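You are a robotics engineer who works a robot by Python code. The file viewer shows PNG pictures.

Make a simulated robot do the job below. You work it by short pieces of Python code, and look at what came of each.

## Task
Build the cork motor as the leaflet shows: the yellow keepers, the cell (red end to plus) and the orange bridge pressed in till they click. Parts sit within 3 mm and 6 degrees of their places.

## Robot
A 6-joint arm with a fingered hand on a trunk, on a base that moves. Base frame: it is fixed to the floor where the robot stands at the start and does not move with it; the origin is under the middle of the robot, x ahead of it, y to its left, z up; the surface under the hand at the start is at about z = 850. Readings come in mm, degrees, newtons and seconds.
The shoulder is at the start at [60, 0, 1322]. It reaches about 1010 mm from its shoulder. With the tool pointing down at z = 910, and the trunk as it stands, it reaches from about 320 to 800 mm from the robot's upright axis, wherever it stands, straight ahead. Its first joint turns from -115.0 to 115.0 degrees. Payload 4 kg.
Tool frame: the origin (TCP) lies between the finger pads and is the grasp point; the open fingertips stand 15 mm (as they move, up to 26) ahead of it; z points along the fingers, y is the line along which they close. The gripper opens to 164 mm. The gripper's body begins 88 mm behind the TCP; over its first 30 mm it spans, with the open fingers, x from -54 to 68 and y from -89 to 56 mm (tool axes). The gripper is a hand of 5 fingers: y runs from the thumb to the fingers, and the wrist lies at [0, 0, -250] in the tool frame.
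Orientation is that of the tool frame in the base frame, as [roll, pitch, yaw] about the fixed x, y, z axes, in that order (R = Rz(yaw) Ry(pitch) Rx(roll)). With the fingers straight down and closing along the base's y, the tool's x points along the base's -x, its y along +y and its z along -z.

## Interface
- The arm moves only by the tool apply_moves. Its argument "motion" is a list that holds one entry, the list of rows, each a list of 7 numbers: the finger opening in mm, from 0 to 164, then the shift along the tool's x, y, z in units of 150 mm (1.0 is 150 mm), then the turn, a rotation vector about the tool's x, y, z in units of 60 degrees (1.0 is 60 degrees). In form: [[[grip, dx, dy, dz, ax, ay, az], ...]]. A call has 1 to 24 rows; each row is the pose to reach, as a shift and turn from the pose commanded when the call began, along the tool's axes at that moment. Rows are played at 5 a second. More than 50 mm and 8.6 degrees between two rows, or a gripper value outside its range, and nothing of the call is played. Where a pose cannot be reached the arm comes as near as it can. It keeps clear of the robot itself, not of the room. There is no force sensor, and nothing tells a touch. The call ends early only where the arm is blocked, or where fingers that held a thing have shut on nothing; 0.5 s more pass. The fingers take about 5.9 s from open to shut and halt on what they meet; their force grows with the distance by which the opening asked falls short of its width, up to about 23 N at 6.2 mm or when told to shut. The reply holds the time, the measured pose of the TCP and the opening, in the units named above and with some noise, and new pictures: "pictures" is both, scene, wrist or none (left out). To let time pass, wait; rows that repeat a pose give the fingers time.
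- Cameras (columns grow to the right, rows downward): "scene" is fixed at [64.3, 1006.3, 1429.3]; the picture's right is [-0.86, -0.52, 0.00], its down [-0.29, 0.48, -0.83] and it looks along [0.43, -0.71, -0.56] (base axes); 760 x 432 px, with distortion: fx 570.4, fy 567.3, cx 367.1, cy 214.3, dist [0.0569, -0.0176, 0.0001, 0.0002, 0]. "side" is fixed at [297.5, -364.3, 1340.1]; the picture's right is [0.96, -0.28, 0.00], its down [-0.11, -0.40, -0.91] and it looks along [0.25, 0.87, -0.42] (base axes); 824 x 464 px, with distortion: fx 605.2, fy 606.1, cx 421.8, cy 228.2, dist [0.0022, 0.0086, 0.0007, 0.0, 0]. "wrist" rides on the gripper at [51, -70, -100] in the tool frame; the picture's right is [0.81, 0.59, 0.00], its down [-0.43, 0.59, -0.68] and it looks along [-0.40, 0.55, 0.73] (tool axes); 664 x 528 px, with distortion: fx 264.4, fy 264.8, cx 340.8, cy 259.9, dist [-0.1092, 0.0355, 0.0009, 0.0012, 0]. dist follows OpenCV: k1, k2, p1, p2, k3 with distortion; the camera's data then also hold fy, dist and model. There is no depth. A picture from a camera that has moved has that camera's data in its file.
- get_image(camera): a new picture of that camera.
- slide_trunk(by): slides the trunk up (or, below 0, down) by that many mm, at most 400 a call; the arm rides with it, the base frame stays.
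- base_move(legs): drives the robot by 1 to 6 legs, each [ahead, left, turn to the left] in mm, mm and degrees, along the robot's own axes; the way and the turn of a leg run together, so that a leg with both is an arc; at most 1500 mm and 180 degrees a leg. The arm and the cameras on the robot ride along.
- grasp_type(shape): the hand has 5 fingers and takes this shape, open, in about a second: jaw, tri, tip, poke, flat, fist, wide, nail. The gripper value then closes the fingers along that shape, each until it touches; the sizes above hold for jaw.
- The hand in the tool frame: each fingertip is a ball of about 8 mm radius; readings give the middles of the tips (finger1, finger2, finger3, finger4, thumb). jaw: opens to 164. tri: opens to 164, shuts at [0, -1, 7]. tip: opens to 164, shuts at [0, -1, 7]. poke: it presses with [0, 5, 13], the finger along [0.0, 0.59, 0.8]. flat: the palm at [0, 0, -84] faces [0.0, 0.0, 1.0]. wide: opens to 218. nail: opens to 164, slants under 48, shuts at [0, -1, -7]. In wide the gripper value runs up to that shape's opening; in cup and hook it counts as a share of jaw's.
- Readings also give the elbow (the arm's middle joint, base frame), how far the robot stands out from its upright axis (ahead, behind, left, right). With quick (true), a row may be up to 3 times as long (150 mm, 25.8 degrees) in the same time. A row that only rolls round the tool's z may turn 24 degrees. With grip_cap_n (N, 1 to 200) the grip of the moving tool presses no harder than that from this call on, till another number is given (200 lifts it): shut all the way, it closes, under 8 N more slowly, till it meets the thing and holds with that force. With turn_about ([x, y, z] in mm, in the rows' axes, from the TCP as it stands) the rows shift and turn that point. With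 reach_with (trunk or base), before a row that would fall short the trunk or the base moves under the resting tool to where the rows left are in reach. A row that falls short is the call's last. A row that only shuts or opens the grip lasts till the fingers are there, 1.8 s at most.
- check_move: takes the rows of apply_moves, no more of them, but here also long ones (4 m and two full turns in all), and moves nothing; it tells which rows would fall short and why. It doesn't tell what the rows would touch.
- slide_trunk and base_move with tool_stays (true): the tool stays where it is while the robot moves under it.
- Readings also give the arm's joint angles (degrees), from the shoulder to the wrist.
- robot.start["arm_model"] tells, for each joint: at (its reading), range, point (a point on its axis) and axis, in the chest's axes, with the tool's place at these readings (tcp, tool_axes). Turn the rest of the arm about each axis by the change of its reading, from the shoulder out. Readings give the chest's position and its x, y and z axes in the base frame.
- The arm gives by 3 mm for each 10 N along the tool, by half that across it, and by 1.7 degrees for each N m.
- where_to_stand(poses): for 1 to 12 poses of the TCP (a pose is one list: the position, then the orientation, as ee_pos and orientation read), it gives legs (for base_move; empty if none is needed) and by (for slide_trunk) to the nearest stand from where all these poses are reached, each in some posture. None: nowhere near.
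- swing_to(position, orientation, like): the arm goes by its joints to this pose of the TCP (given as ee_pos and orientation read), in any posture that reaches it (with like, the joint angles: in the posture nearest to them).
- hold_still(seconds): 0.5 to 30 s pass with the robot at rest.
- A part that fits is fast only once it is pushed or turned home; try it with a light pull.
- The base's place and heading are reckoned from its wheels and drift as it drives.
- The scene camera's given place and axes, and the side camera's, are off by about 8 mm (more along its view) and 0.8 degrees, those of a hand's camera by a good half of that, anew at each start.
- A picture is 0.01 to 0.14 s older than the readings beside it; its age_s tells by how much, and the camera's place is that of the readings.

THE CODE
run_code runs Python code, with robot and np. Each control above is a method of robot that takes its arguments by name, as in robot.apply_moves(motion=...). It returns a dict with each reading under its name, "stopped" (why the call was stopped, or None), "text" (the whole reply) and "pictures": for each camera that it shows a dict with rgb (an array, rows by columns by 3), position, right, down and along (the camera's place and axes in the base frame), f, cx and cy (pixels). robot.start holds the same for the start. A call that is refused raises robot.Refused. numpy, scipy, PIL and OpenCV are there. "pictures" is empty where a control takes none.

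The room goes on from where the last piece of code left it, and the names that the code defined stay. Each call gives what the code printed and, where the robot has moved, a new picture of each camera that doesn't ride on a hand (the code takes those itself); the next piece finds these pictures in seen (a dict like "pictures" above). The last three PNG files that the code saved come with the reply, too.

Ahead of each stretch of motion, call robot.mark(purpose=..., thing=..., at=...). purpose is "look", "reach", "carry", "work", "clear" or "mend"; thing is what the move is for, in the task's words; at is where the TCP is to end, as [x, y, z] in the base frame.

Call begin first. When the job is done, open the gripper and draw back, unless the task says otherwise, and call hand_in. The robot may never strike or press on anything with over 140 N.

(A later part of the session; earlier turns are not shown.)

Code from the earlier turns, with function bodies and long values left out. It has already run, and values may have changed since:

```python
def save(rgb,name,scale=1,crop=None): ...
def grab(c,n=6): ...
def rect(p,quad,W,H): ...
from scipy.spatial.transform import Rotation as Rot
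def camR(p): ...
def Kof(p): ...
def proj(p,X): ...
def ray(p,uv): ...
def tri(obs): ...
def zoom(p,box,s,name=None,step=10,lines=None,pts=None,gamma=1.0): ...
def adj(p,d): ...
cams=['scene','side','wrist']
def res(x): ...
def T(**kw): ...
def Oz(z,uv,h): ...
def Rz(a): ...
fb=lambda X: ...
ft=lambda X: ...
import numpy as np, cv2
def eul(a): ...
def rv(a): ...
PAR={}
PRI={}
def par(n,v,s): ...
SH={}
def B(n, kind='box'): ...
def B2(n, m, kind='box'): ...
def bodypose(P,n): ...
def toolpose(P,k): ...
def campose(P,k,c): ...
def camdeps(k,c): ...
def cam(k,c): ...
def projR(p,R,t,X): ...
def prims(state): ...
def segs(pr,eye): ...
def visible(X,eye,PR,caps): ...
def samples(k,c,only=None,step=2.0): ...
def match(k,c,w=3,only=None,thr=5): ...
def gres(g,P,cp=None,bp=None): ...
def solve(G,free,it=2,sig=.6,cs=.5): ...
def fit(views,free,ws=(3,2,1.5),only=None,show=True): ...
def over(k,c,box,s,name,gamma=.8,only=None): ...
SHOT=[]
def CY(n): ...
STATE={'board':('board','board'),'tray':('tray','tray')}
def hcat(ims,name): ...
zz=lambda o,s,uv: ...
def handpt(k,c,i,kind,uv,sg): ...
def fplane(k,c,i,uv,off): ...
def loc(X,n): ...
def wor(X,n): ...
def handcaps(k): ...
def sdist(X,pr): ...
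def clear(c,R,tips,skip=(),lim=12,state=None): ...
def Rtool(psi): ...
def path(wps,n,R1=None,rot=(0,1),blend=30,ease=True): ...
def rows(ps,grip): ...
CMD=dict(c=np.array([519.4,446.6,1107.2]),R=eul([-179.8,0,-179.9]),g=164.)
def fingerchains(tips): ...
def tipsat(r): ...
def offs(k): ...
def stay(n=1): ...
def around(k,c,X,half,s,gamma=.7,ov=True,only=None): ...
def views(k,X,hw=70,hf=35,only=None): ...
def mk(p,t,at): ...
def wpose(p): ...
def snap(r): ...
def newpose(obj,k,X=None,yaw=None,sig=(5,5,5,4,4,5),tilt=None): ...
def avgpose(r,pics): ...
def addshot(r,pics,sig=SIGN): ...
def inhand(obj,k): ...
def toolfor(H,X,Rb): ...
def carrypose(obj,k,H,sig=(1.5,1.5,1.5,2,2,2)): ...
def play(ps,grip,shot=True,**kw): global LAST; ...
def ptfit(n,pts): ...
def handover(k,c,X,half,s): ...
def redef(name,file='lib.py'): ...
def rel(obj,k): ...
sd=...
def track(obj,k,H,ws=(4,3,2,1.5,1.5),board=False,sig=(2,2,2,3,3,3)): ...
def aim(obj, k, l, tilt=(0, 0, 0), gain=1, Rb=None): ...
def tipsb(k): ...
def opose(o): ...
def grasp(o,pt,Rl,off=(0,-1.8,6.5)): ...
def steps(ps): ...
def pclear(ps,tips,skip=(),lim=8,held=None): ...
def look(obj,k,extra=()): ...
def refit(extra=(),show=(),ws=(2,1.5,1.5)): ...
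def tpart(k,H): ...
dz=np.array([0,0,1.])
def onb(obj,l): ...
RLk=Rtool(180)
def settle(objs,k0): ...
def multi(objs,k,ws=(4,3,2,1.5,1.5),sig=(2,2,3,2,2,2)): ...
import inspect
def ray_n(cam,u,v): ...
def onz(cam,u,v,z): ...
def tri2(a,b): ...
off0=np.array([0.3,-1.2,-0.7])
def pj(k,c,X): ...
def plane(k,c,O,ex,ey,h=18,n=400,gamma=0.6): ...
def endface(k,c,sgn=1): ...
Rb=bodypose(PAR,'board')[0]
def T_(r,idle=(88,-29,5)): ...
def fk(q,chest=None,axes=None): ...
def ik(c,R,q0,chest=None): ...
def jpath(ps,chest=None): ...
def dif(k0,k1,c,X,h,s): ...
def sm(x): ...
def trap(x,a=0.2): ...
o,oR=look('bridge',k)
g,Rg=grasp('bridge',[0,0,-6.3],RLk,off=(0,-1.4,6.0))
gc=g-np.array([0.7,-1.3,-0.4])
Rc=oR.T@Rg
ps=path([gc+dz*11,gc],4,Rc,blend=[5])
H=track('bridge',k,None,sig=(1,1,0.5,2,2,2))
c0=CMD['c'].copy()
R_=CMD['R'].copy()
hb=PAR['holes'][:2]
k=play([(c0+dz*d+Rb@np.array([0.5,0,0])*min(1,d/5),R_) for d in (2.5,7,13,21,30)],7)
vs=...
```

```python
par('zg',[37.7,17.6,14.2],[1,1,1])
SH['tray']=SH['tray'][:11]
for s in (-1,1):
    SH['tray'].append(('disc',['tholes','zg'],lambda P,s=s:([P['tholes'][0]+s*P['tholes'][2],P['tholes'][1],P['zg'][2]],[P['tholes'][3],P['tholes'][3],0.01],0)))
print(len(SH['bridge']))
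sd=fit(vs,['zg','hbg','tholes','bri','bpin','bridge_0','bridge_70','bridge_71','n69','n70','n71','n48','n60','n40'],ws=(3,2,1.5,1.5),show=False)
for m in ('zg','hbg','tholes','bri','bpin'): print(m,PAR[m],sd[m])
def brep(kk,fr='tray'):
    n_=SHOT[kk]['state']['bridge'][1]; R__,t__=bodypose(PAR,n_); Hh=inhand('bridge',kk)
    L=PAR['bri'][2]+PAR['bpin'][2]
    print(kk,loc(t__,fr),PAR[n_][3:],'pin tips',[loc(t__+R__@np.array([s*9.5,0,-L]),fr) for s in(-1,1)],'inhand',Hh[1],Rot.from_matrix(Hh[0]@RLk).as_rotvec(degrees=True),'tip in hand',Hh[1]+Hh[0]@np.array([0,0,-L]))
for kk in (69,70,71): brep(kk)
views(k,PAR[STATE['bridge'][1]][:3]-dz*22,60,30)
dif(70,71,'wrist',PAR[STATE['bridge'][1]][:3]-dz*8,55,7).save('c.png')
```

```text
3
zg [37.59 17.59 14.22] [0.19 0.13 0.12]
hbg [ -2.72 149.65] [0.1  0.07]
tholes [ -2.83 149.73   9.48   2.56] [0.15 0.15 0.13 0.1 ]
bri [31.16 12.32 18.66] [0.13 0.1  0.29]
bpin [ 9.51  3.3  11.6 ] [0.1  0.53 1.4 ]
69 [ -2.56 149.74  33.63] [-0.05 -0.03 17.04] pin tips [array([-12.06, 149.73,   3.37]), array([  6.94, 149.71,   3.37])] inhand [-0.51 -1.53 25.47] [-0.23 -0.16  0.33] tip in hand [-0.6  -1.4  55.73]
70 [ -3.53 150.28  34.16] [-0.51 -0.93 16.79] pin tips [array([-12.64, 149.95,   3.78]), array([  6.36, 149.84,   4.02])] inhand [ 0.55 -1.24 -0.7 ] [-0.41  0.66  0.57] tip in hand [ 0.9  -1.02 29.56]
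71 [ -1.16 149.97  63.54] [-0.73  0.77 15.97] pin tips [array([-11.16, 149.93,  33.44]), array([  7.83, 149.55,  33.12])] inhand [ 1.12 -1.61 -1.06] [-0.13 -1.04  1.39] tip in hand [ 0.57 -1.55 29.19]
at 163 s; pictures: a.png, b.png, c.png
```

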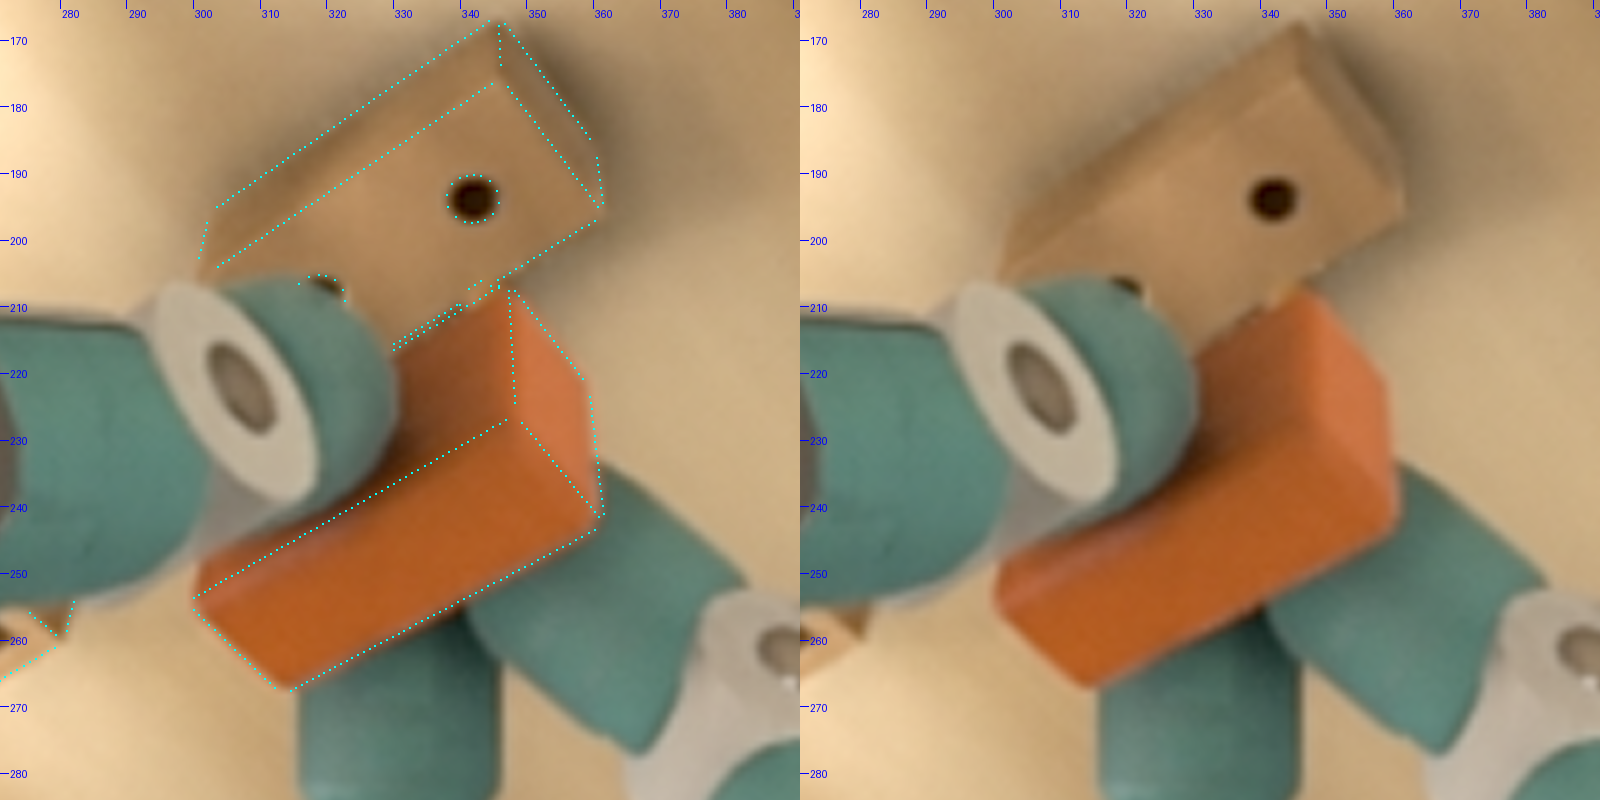

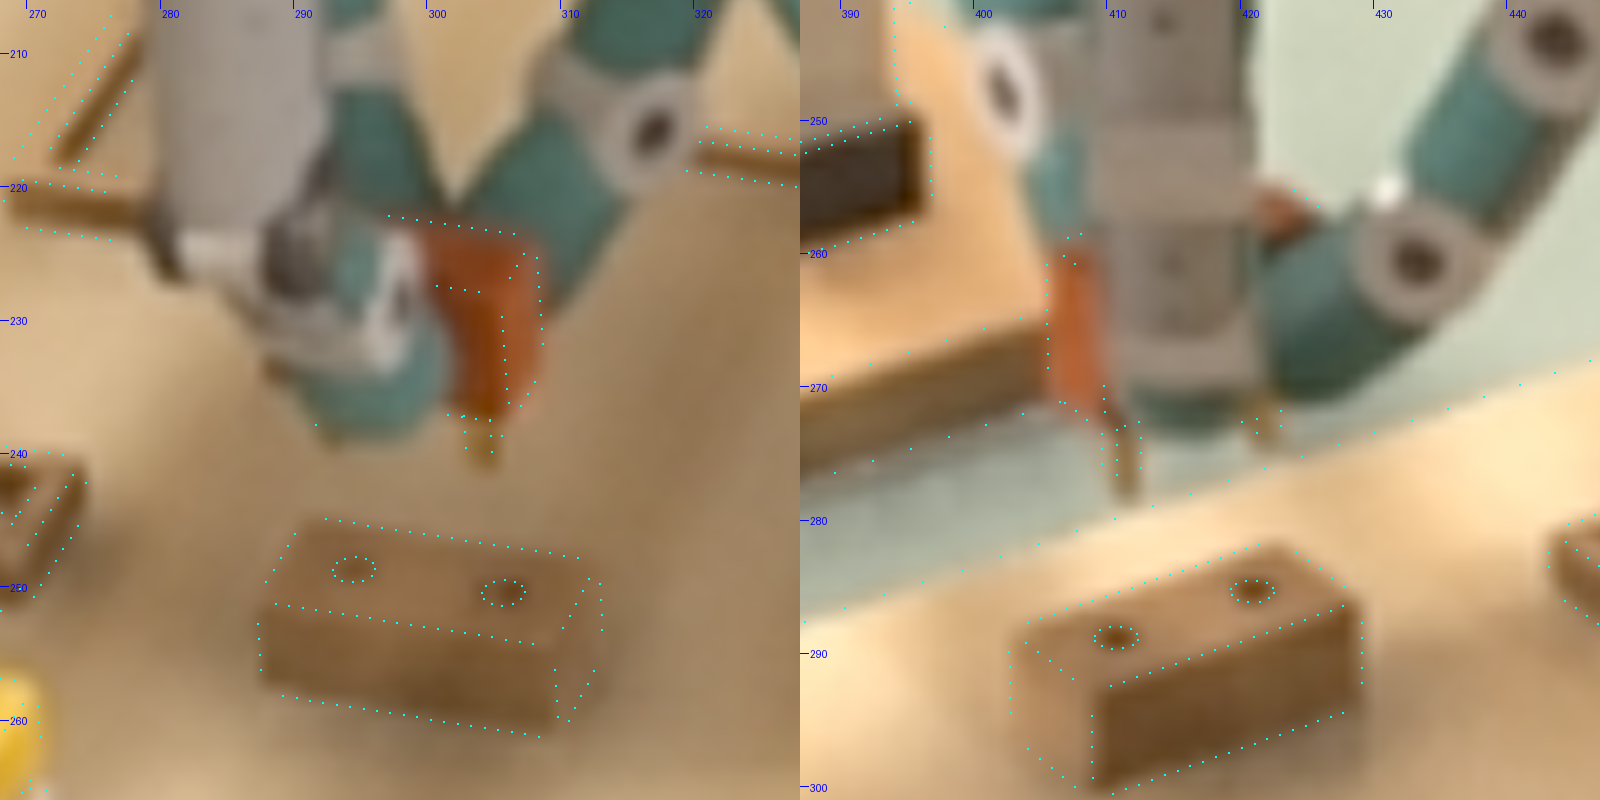

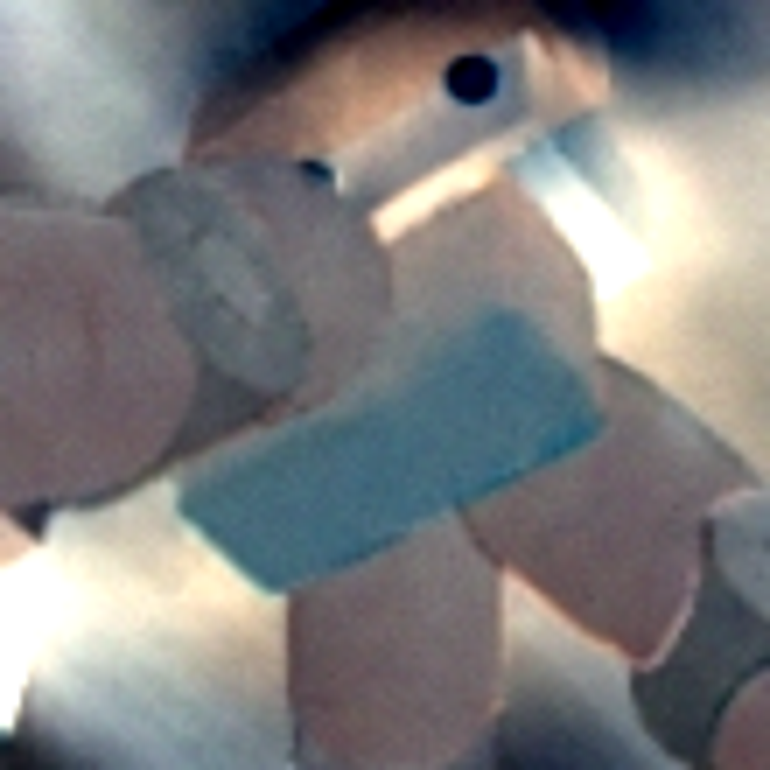

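```python
H=(rv([-0.3,0,0.9])@RLk.T,np.array([0.7,-1.35,-0.6])); H0=H
print(H[0].round(3),inhand('bridge',71)[0].round(3))
cH,RH=toolfor(H,wor([hb[0],hb[1],49],'board'),Rb); cH=cH-off0
c0=CMD['c'].copy()
ps=path([c0+dz*46,cH+dz*50,cH],17,RH,rot=(0.2,0.8),blend=[30,28])
pc=pclear(ps,T_(14),skip=('bridge',),lim=16,held=('bridge',H)); print(steps(ps),pc)
print(clear(cH-dz*18,RH,T_(14),('bridge',),14),clear(cH-dz*18,RH,T_(21),('bridge',),14))
q0=np.array(LAST['joint angles']); J=jpath(ps); print(np.abs(np.diff(J,axis=0)).max(0).round(0),J[-1].round(0))
t_=robot.check_move(motion=[rows(ps,7)])['text']; print(t_)
assert t_.startswith('every') and min(v[0] for kk,v in pc if kk[1]!='board')>9
mk('carry','orange bridge',cH-dz*16)
k=play(ps,7)
H1=track('bridge',k,H,sig=(0.5,0.5,0.5,0.7,0.7,0.7))
brep(k,'board'); print(hb)
views(k,wor([hb[0],hb[1],28],'board'),60,30)
```

```text
[[ 1.    0.02  0.  ]
 [ 0.02 -1.   -0.01]
 [-0.    0.01 -1.  ]] [[ 1.    0.02  0.02]
 [ 0.02 -1.   -0.  ]
 [ 0.02  0.   -1.  ]]
(np.float64(29.5), np.float64(0.1)) [(('bridge', 'board', 6), (5.3, 16)), (('bridge', 'board', 7), (5.3, 16)), (('bridge', 'board', 11), (5.3, 16)), (('bridge', 'red', 0), (7.1, 9)), (('bridge', 'k2', 0), (10.1, 7)), (('bridge', 'p2', 0), (12.9, 7))]
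[((1, 'board', 6), 2.6), ((2, 'board', 6), 2.7), ((4, 'board', 6), 3.6), ((1, 'board', 11), 5.5), ((2, 'board', 7), 5.6), ((4, 'board', 7), 8.5), ((4, 'board', 11), 9.2), ((1, 'board', 7), 11.8), ((2, 'board', 11), 12.6), ((1, 'red', 0), 13.8)] [((1, 'board', 6), 5.0), ((2, 'board', 6), 5.3), ((4, 'board', 6), 7.9), ((1, 'red', 0), 8.5), ((1, 'board', 11), 9.5), ((2, 'board', 7), 9.9), ((4, 'board', 7), 13.8)]
[3. 3. 0. 2. 0. 1. 3.] [-53.  53.   0.  99.   0.  28. 125.]
every row is in reach
fingertips at the last pose, as now bent (base frame): [[484.0, 712.0, 912.0], [414.0, 647.0, 910.0], [399.0, 642.0, 909.0], [308.0, 655.0, 910.0], [399.0, 668.0, 910.0]]
Traceback (most recent call last):
  File "code105", line 10, in <module>
    assert t_.startswith('every') and min(v[0] for kk,v in pc if kk[1]!='board')>9
           ^^^^^^^^^^^^^^^^^^^^^^^^^^^^^^^^^^^^^^^^^^^^^^^^^^^^^^^^^^^^^^^^^^^^^^^
AssertionError
at 163 s; pictures: scene, side
```

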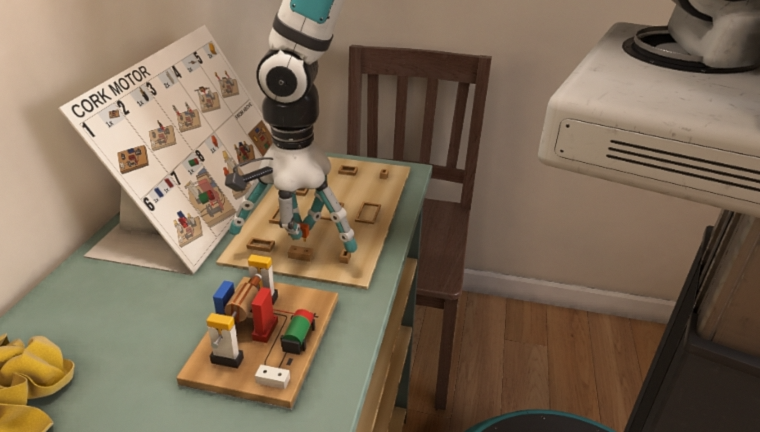

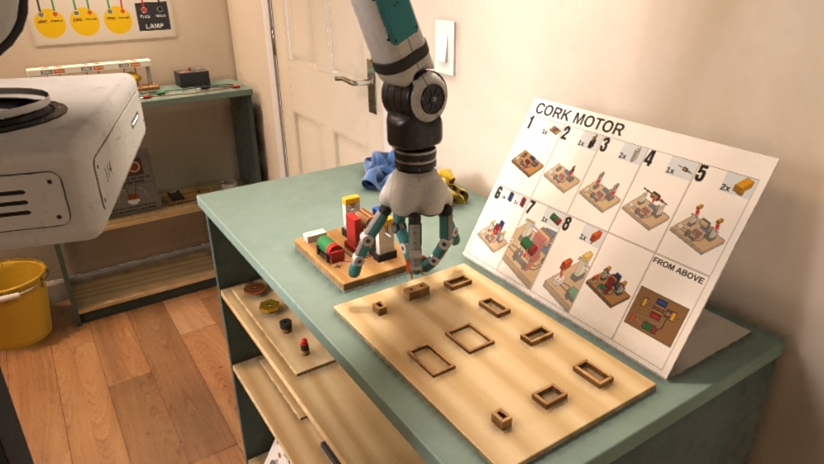

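```python
ps=path([c0+dz*56,cH+dz*60,cH],18,RH,rot=(0.2,0.8),blend=[38,34])
pc=pclear(ps,T_(14),skip=('bridge',),lim=20,held=('bridge',H)); print(steps(ps),pc)
t_=robot.check_move(motion=[rows(ps,7)])['text']
assert t_.startswith('every') and min(v[0] for kk,v in pc if kk[1]!='board')>12
mk('carry','orange bridge',cH-dz*16)
k=play(ps,7)
H1=track('bridge',k,H,sig=(0.5,0.5,0.5,0.7,0.7,0.7))
brep(k,'board'); print(hb)
views(k,wor([hb[0],hb[1],28],'board'),60,30)
```

```text
(np.float64(29.0), np.float64(0.1)) [(('bridge', 'board', 6), (5.3, 17)), (('bridge', 'board', 7), (5.3, 17)), (('bridge', 'board', 11), (5.3, 17)), (('bridge', 'k2', 0), (13.4, 8)), (('bridge', 'red', 0), (16.4, 9)), (('bridge', 'board', 0), (19.4, 17)), ((0, 'rotor', 5), (19.8, 17))]
t 167.1 stopped None pos [403.4, 655.5, 916.1] meas-cmd [-0.27 -0.43  0.32] [-0.03 -0.26  0.2 ] open 14.2 tips [[7.8, 9.8, 6.2], [-8.5, 9.9, 6.2], [-0.3, -13.9, 5.9]]
shot 72 rest [403.72 655.83 916.47] off [ 0.06 -0.11  0.68] [-0.02 -0.19  0.22]
(72, 'scene', 582, 0.23) (72, 'side', 1327, 0.16) (72, 'wrist', 716, 0.28) 
bridge on board [-42.45  77.89  50.46  -0.8    0.15   0.09] sd [0.12 0.17 0.21 0.44 0.5  0.42] | tool off [0.03 0.23 0.37] [-0.05 -0.13  0.22] | in hand [ 0.7  -1.83 -0.99] [-0.72 -0.27  0.13]
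72 [-42.45  77.89  50.46] [-0.79 -0.15 16.78] pin tips [array([-52.03,  77.45,  20.22]), array([-33.03,  77.48,  20.17])] inhand [ 0.7  -1.83 -0.99] [-1.02 -0.27  1.03] tip in hand [ 0.55 -1.29 29.27]
[-42.59  75.96]
at 167 s; pictures: scene, side, a.png, b.png
```

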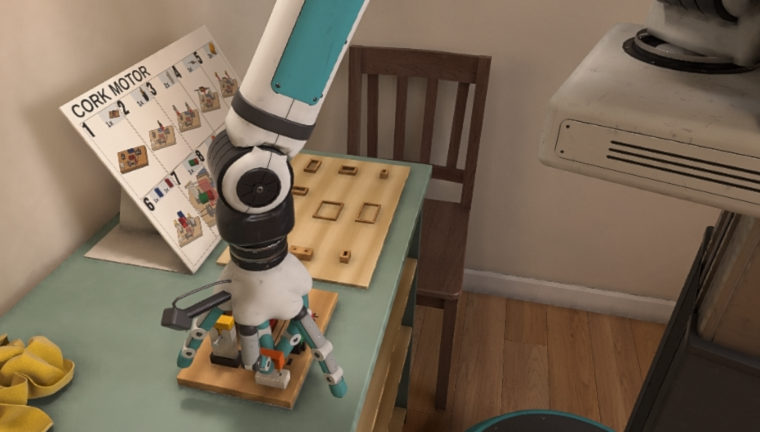

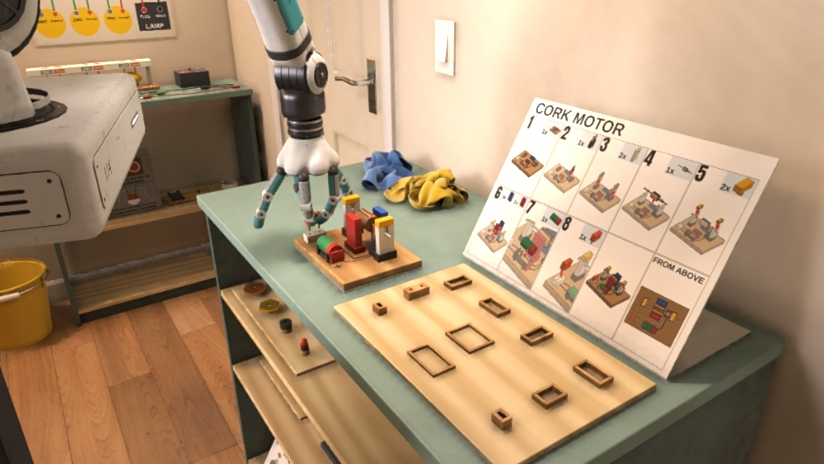

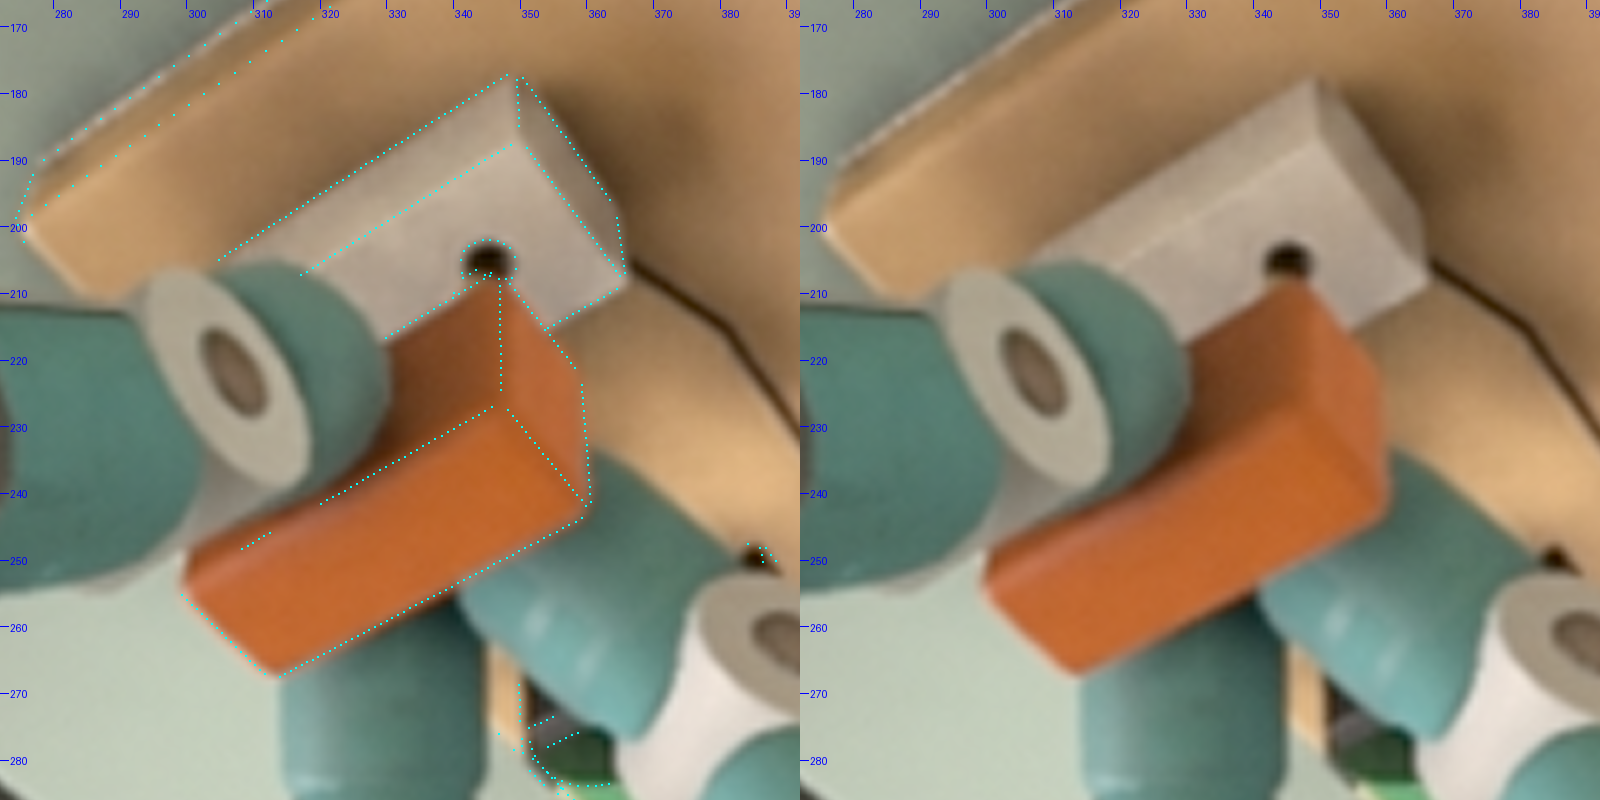

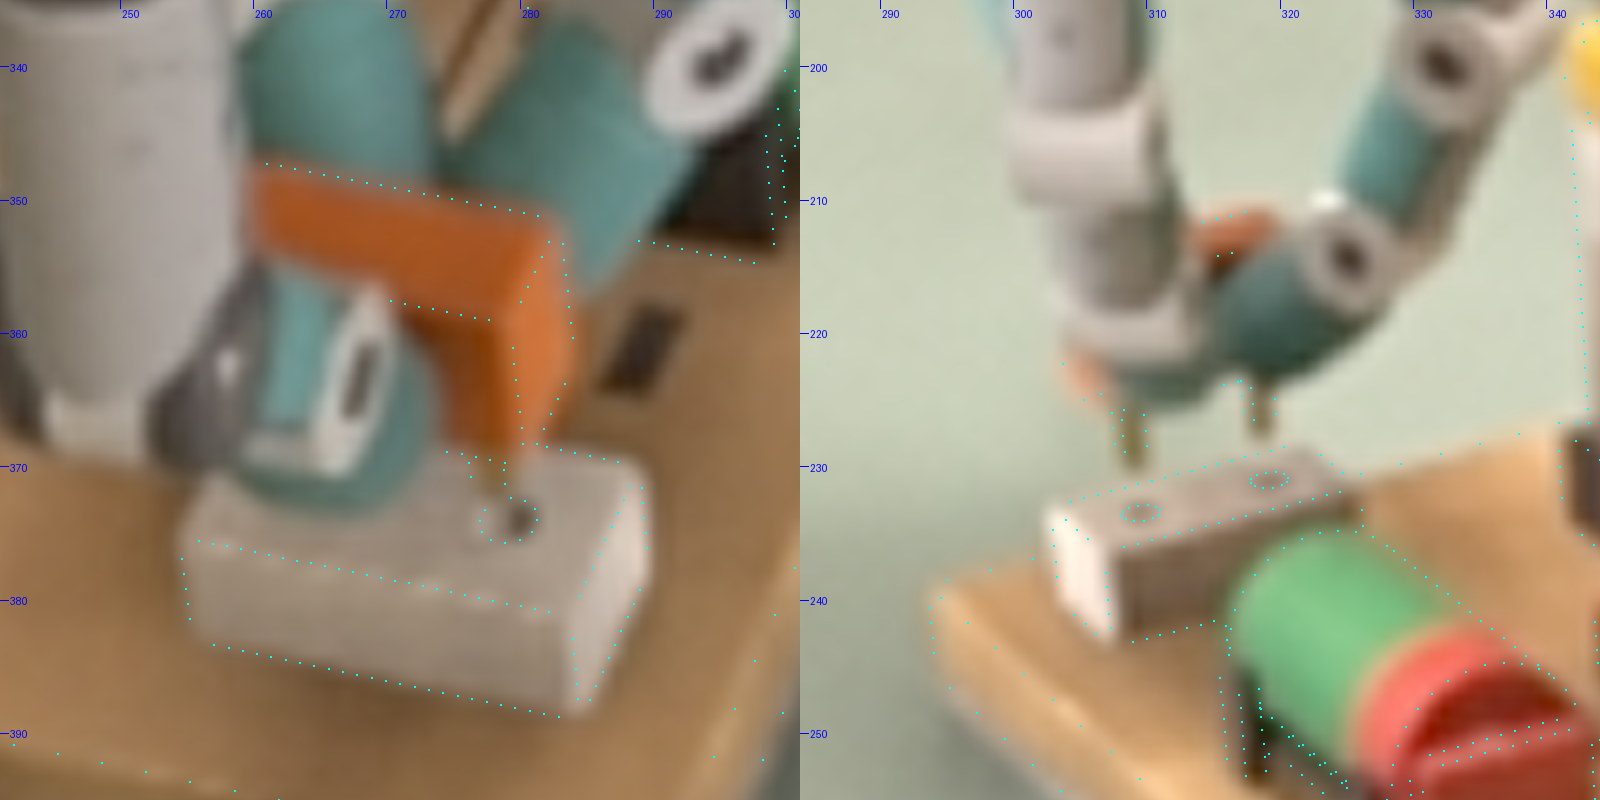

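```python
H=H1
tl=(-0.3,0,0)
ps=[aim('bridge',k,[hb[0],hb[1]+0.25,z],tilt=tl) for z in (48.6,46.8,45.3,43.9,42.5)]
print(steps(ps))
mk('carry','orange bridge',ps[-1][0])
k=play(ps,7)
H=track('bridge',k,H,sig=(0.7,0.7,1,1.2,1.2,1))
brep(k,'board'); print(hb)
views(k,wor([hb[0],hb[1],25],'board'),60,30)
```

```text
(np.float64(2.5), np.float64(0.5))
t 168.4 stopped None pos [403.5, 653.7, 907.6] meas-cmd [-0.53 -0.6  -0.21] [-0.26  0.14  0.29] open 14.0 tips [[7.9, 11.2, 6.0], [-7.7, 11.4, 6.1], [-0.3, -13.9, 5.9]]
shot 73 rest [403.86 653.32 907.42] off [-0.17 -0.98 -0.39] [-0.22  0.11  0.24]
(73, 'scene', 557, 0.23) (73, 'side', 1316, 0.16) (73, 'wrist', 756, 0.3) 
bridge on board [-43.    75.62  41.85  -0.1    0.36   0.34] sd [0.14 0.17 0.24 0.49 0.67 0.51] | tool off [-0.68 -0.61 -0.62] [-0.22  0.19  0.32] | in hand [ 1.2  -1.84 -1.33] [ 0.27  0.01 -0.24]
73 [-43.    75.62  41.85] [-0.18  0.26 17.03] pin tips [array([-52.69,  75.51,  11.65]), array([-33.69,  75.62,  11.53])] inhand [ 1.2  -1.84 -1.33] [-0.75 -0.26  0.8 ] tip in hand [ 1.06 -1.44 28.93]
[-42.59  75.96]
at 168 s; pictures: scene, side, a.png, b.png
```

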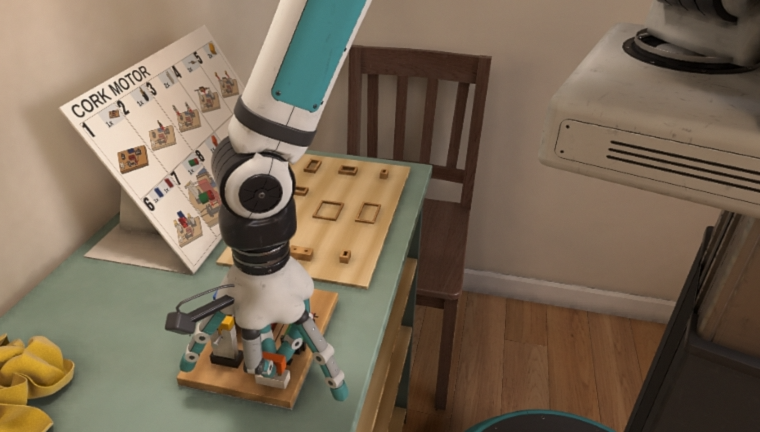

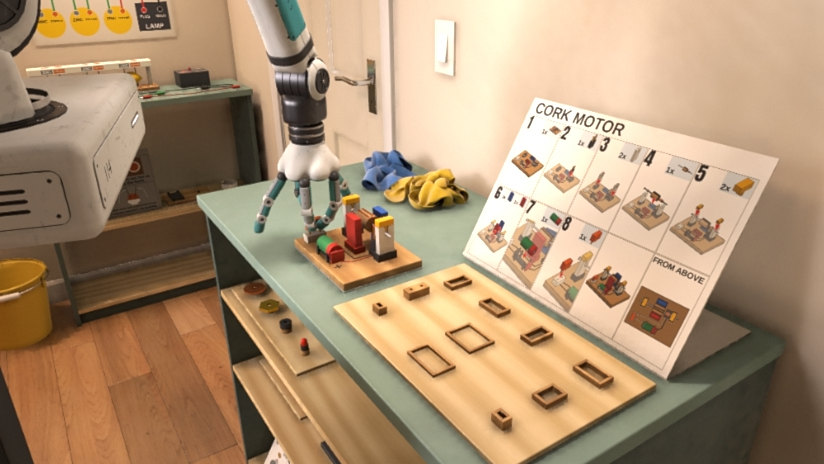

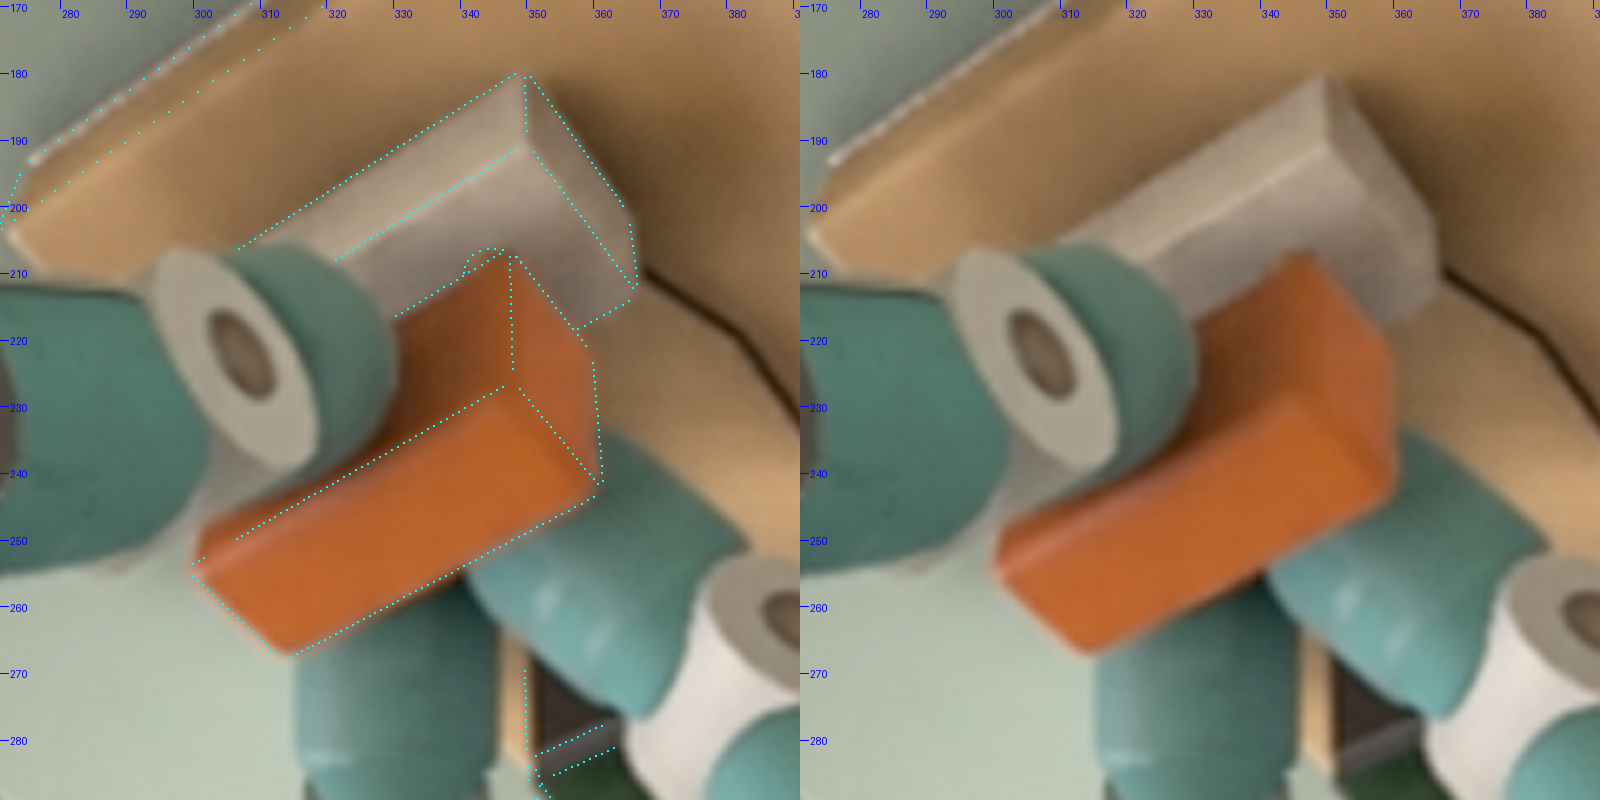

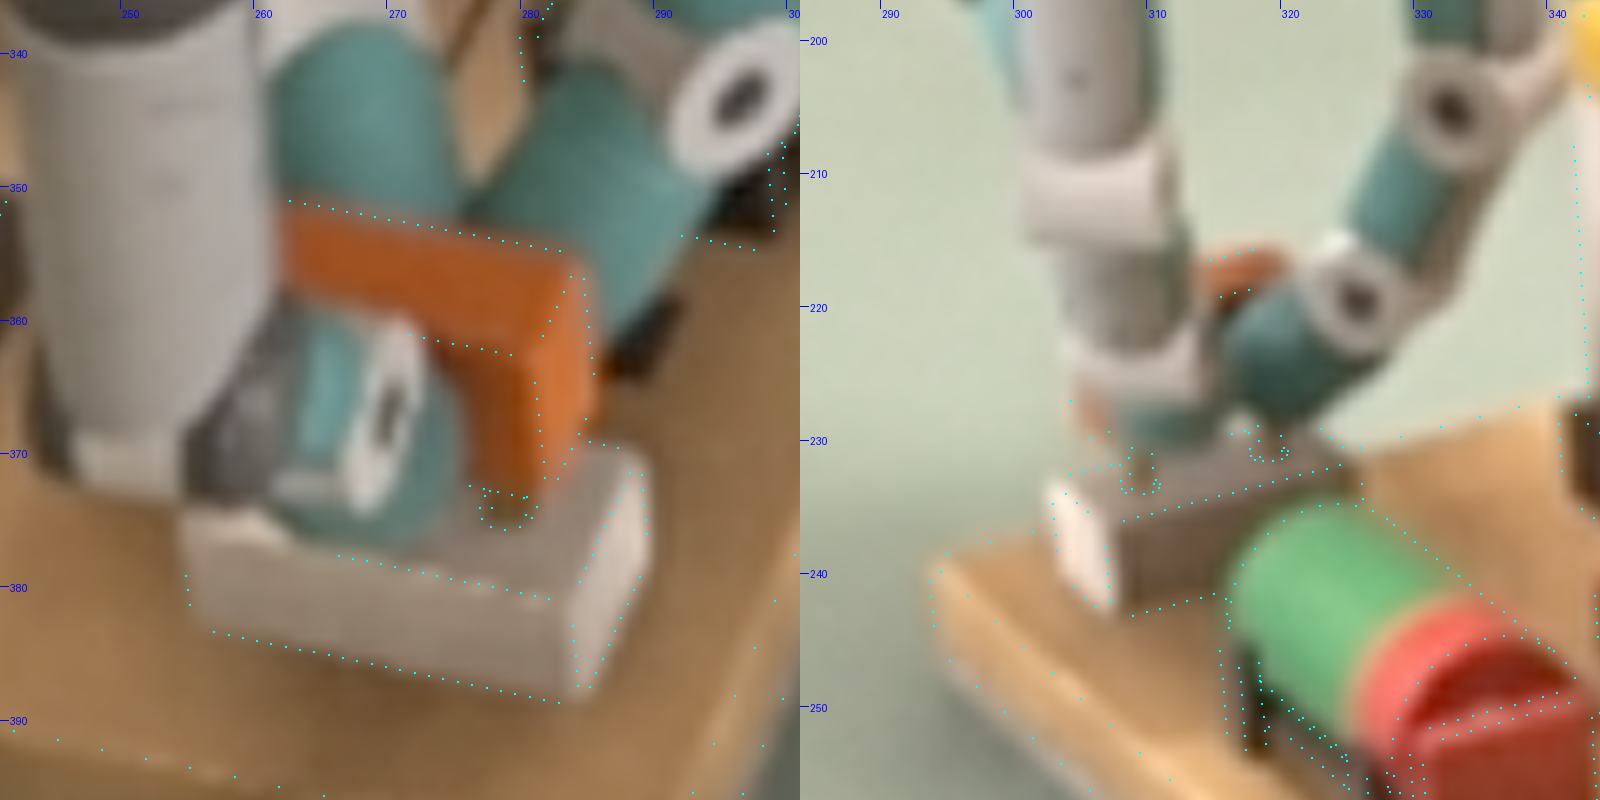

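```python
c0=CMD['c'].copy(); R_=CMD['R'].copy()
sh=Rb@np.array([0.5,0.4,0])
ps=[(c0-dz*d+sh*min(1,d/2),R_) for d in (1.5,3.3,5.2,7.1,9,10.7,12.2,13.5)]
mk('work','orange bridge',ps[-1][0])
k=play(ps,7,grip_cap_n=16)
newpose('bridge',k,wor([hb[0],hb[1],33.8],'board'))
H=track('bridge',k,None,sig=(0.7,0.7,3,1.2,1.2,1))
brep(k,'board'); print(hb)
R__,c__=toolpose(PAR,k); print(clear(c__,R__,np.array(SHOT[k]['tips']),('bridge',),6))
views(k,wor([hb[0],hb[1],22],'board'),60,30)
```

```text
t 170.3 stopped None pos [403.6, 653.9, 897.9] meas-cmd [-0.79 -0.92  3.59] [-0.23  0.05  0.29] open 14.1 tips [[6.4, 10.5, 5.9], [-7.1, 10.2, 5.1], [-0.7, -13.0, 4.8]]
shot 74 rest [403.61 654.23 898.32] off [-0.78 -0.59  4.01] [-0.09 -0.02  0.32]
(74, 'scene', 522, 0.24) (74, 'side', 1283, 0.16) (74, 'wrist', 678, 0.31) 
bridge on board [-42.28  75.87  33.62   0.19   0.74   0.25] sd [0.14 0.19 0.25 0.56 0.66 0.51] | tool off [-0.37 -0.71  3.44] [-0.09  0.07  0.35] | in hand [ 1.18 -1.88 -2.54] 
74 [-42.28  75.87  33.62] [-0.01  0.71 16.94] pin tips [array([-52.17,  75.93,   3.49]), array([-33.17,  76.01,   3.24])] inhand [ 1.18 -1.88 -2.54] [-0.53 -0.8   0.92] tip in hand [ 0.75 -1.61 27.72]
[-42.59  75.96]
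[((1, 'board', 6), 3.2), ((2, 'board', 6), 3.9), ((4, 'board', 6), 4.3)]
at 170 s; pictures: scene, side, a.png, b.png
```

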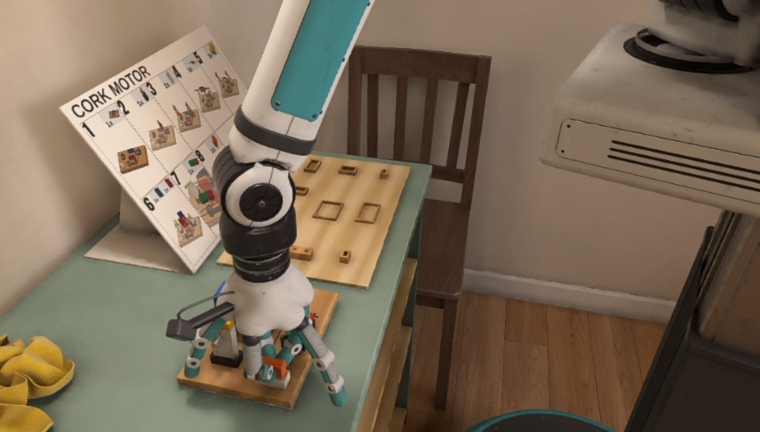

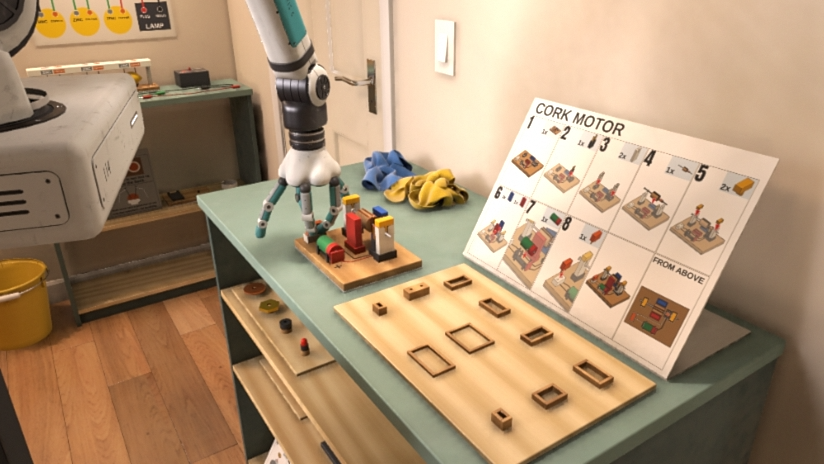

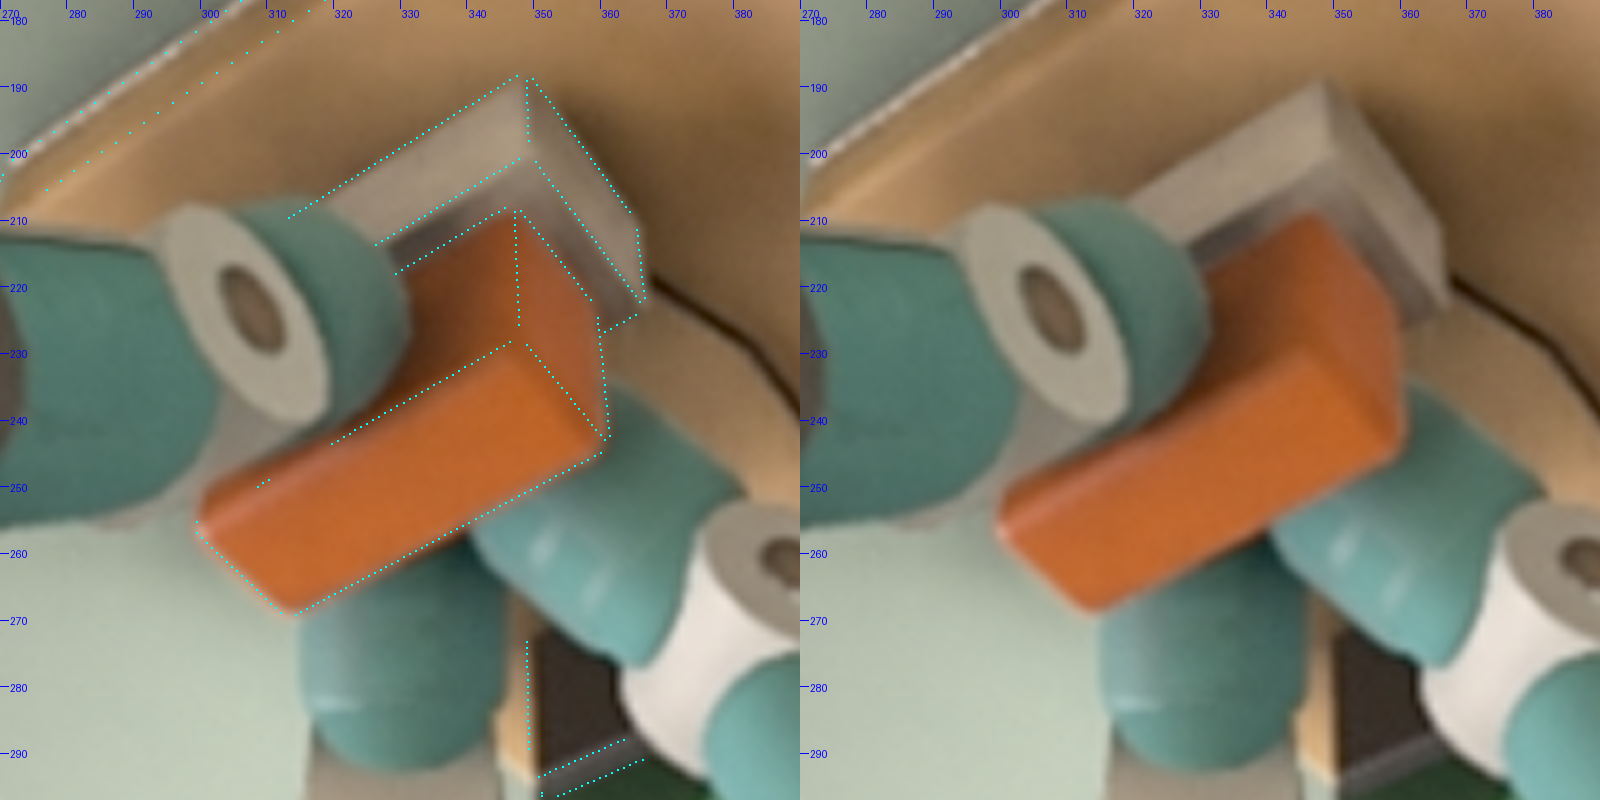

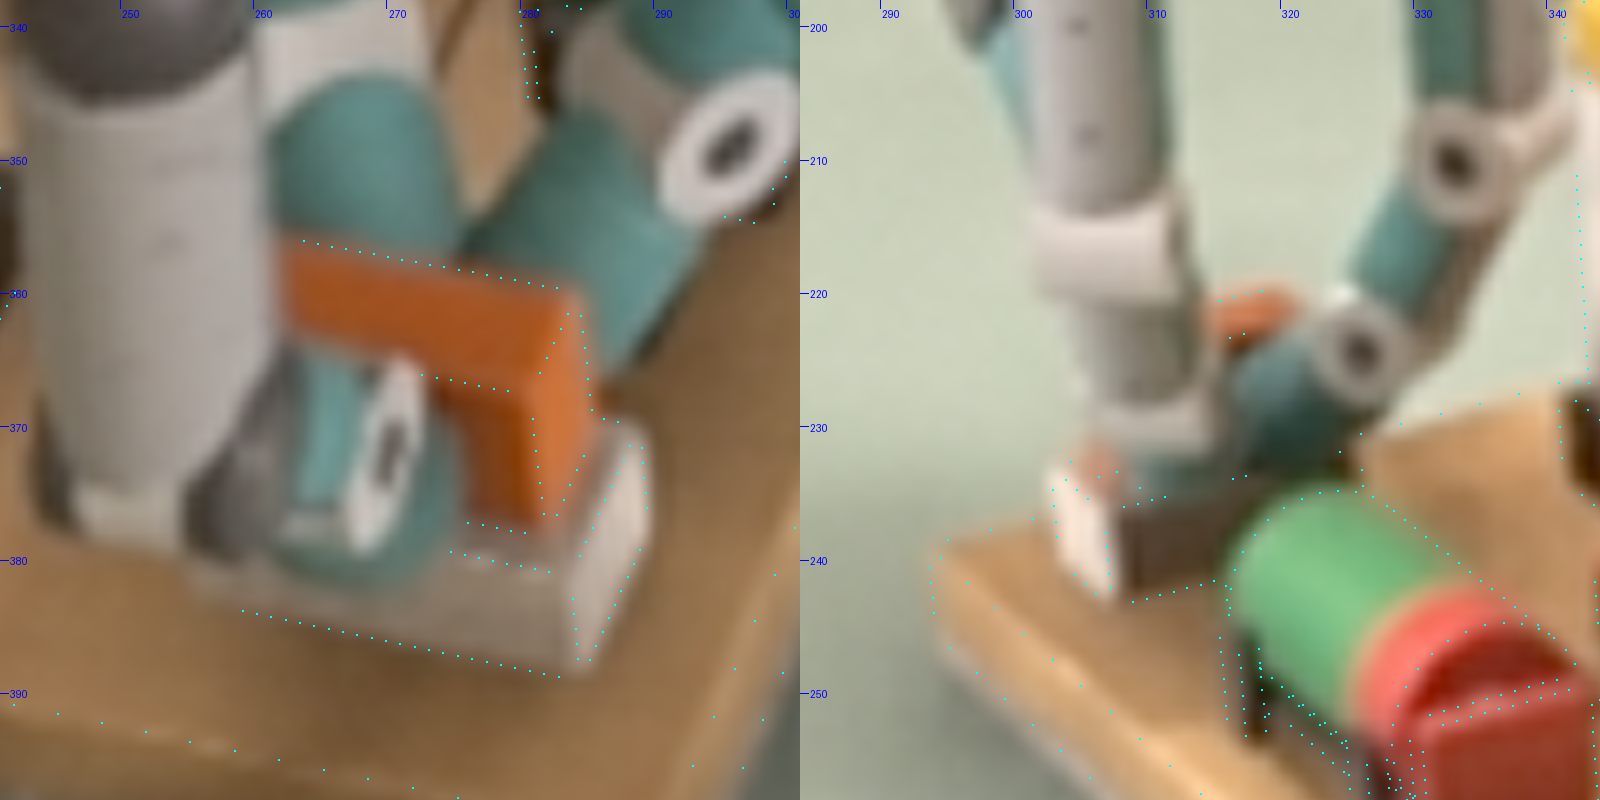

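```python
c0=CMD['c'].copy()
mk('work','orange bridge',c0-dz*1.8)
k=play([(c0-dz*1.8,R_)],7)
H=track('bridge',k,None,sig=(0.7,0.7,3,1.2,1.2,1)); brep(k,'board')
cP=CMD['c'].copy()
ps=[(cP+dz*d,R_) for d in (3.3,6.7,9.8)]
mk('work','orange bridge',ps[-1][0])
k=play(ps,7,grip_cap_n=9)
H=track('bridge',k,None,sig=(0.7,0.7,3,1.2,1.2,1)); brep(k,'board')
views(k,wor([hb[0],hb[1],22],'board'),60,30)
hcat([dif(k-1,k,'scene',wor([-20,50,20],'board'),60,6.6),dif(k-1,k,'side',wor([-20,50,20],'board'),50,8)],'c.png')
```

```text
t 170.8 stopped None pos [403.7, 653.8, 897.5] meas-cmd [-0.69 -1.02  4.99] [ 0.02 -0.08  0.29] open 14.2 tips [[6.4, 10.5, 5.9], [-6.9, 10.2, 4.9], [-0.7, -13.0, 4.8]]
shot 75 rest [403.7  654.15 897.9 ] off [-0.69 -0.68  5.39] [ 0.07 -0.1   0.32]
(75, 'scene', 520, 0.23) (75, 'side', 1279, 0.15) (75, 'wrist', 679, 0.31) 
bridge on board [-42.24  75.97  33.69   0.05   0.92   0.45] sd [0.14 0.18 0.24 0.54 0.64 0.48] | tool off [-0.21 -0.72  4.88] [ 0.01 -0.02  0.35] | in hand [ 1.07 -2.06 -2.96] 
75 [-42.24  75.97  33.69] [-0.2   0.84 17.15] pin tips [array([-52.22,  75.92,   3.59]), array([-33.23,  76.07,   3.28])] inhand [ 1.07 -2.06 -2.96] [-0.75 -1.09  0.72] tip in hand [ 0.49 -1.66 27.29]
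t 171.6 stopped None pos [404.1, 653.0, 899.6] meas-cmd [-0.29 -1.82 -2.71] [-0.07  0.2   0.29] open 13.4 tips [[7.7, 10.0, 5.1], [-7.4, 10.3, 6.2], [0.0, -15.1, 6.2]]
shot 76 rest [404.03 653.4  900.08] off [-0.36 -1.42 -2.23] [-0.09  0.17  0.3 ]
(76, 'scene', 528, 0.22) (76, 'side', 1290, 0.16) (76, 'wrist', 705, 0.28) 
bridge on board [-42.23  75.96  33.68  -0.33   1.03   0.31] sd [0.14 0.18 0.25 0.54 0.66 0.49] | tool off [-0.26 -1.41 -2.78] [-0.14  0.16  0.29] | in hand [ 1.33 -2.65 -0.81] 
76 [-42.23  75.96  33.68] [-0.59  0.84 17.01] pin tips [array([-52.27,  75.73,   3.6 ]), array([-33.27,  75.83,   3.26])] inhand [ 1.33 -2.65 -0.81] [-1.03 -0.99  0.8 ] tip in hand [ 0.8  -2.11 29.44]
at 172 s; pictures: scene, side, a.png, b.png, c.png
```

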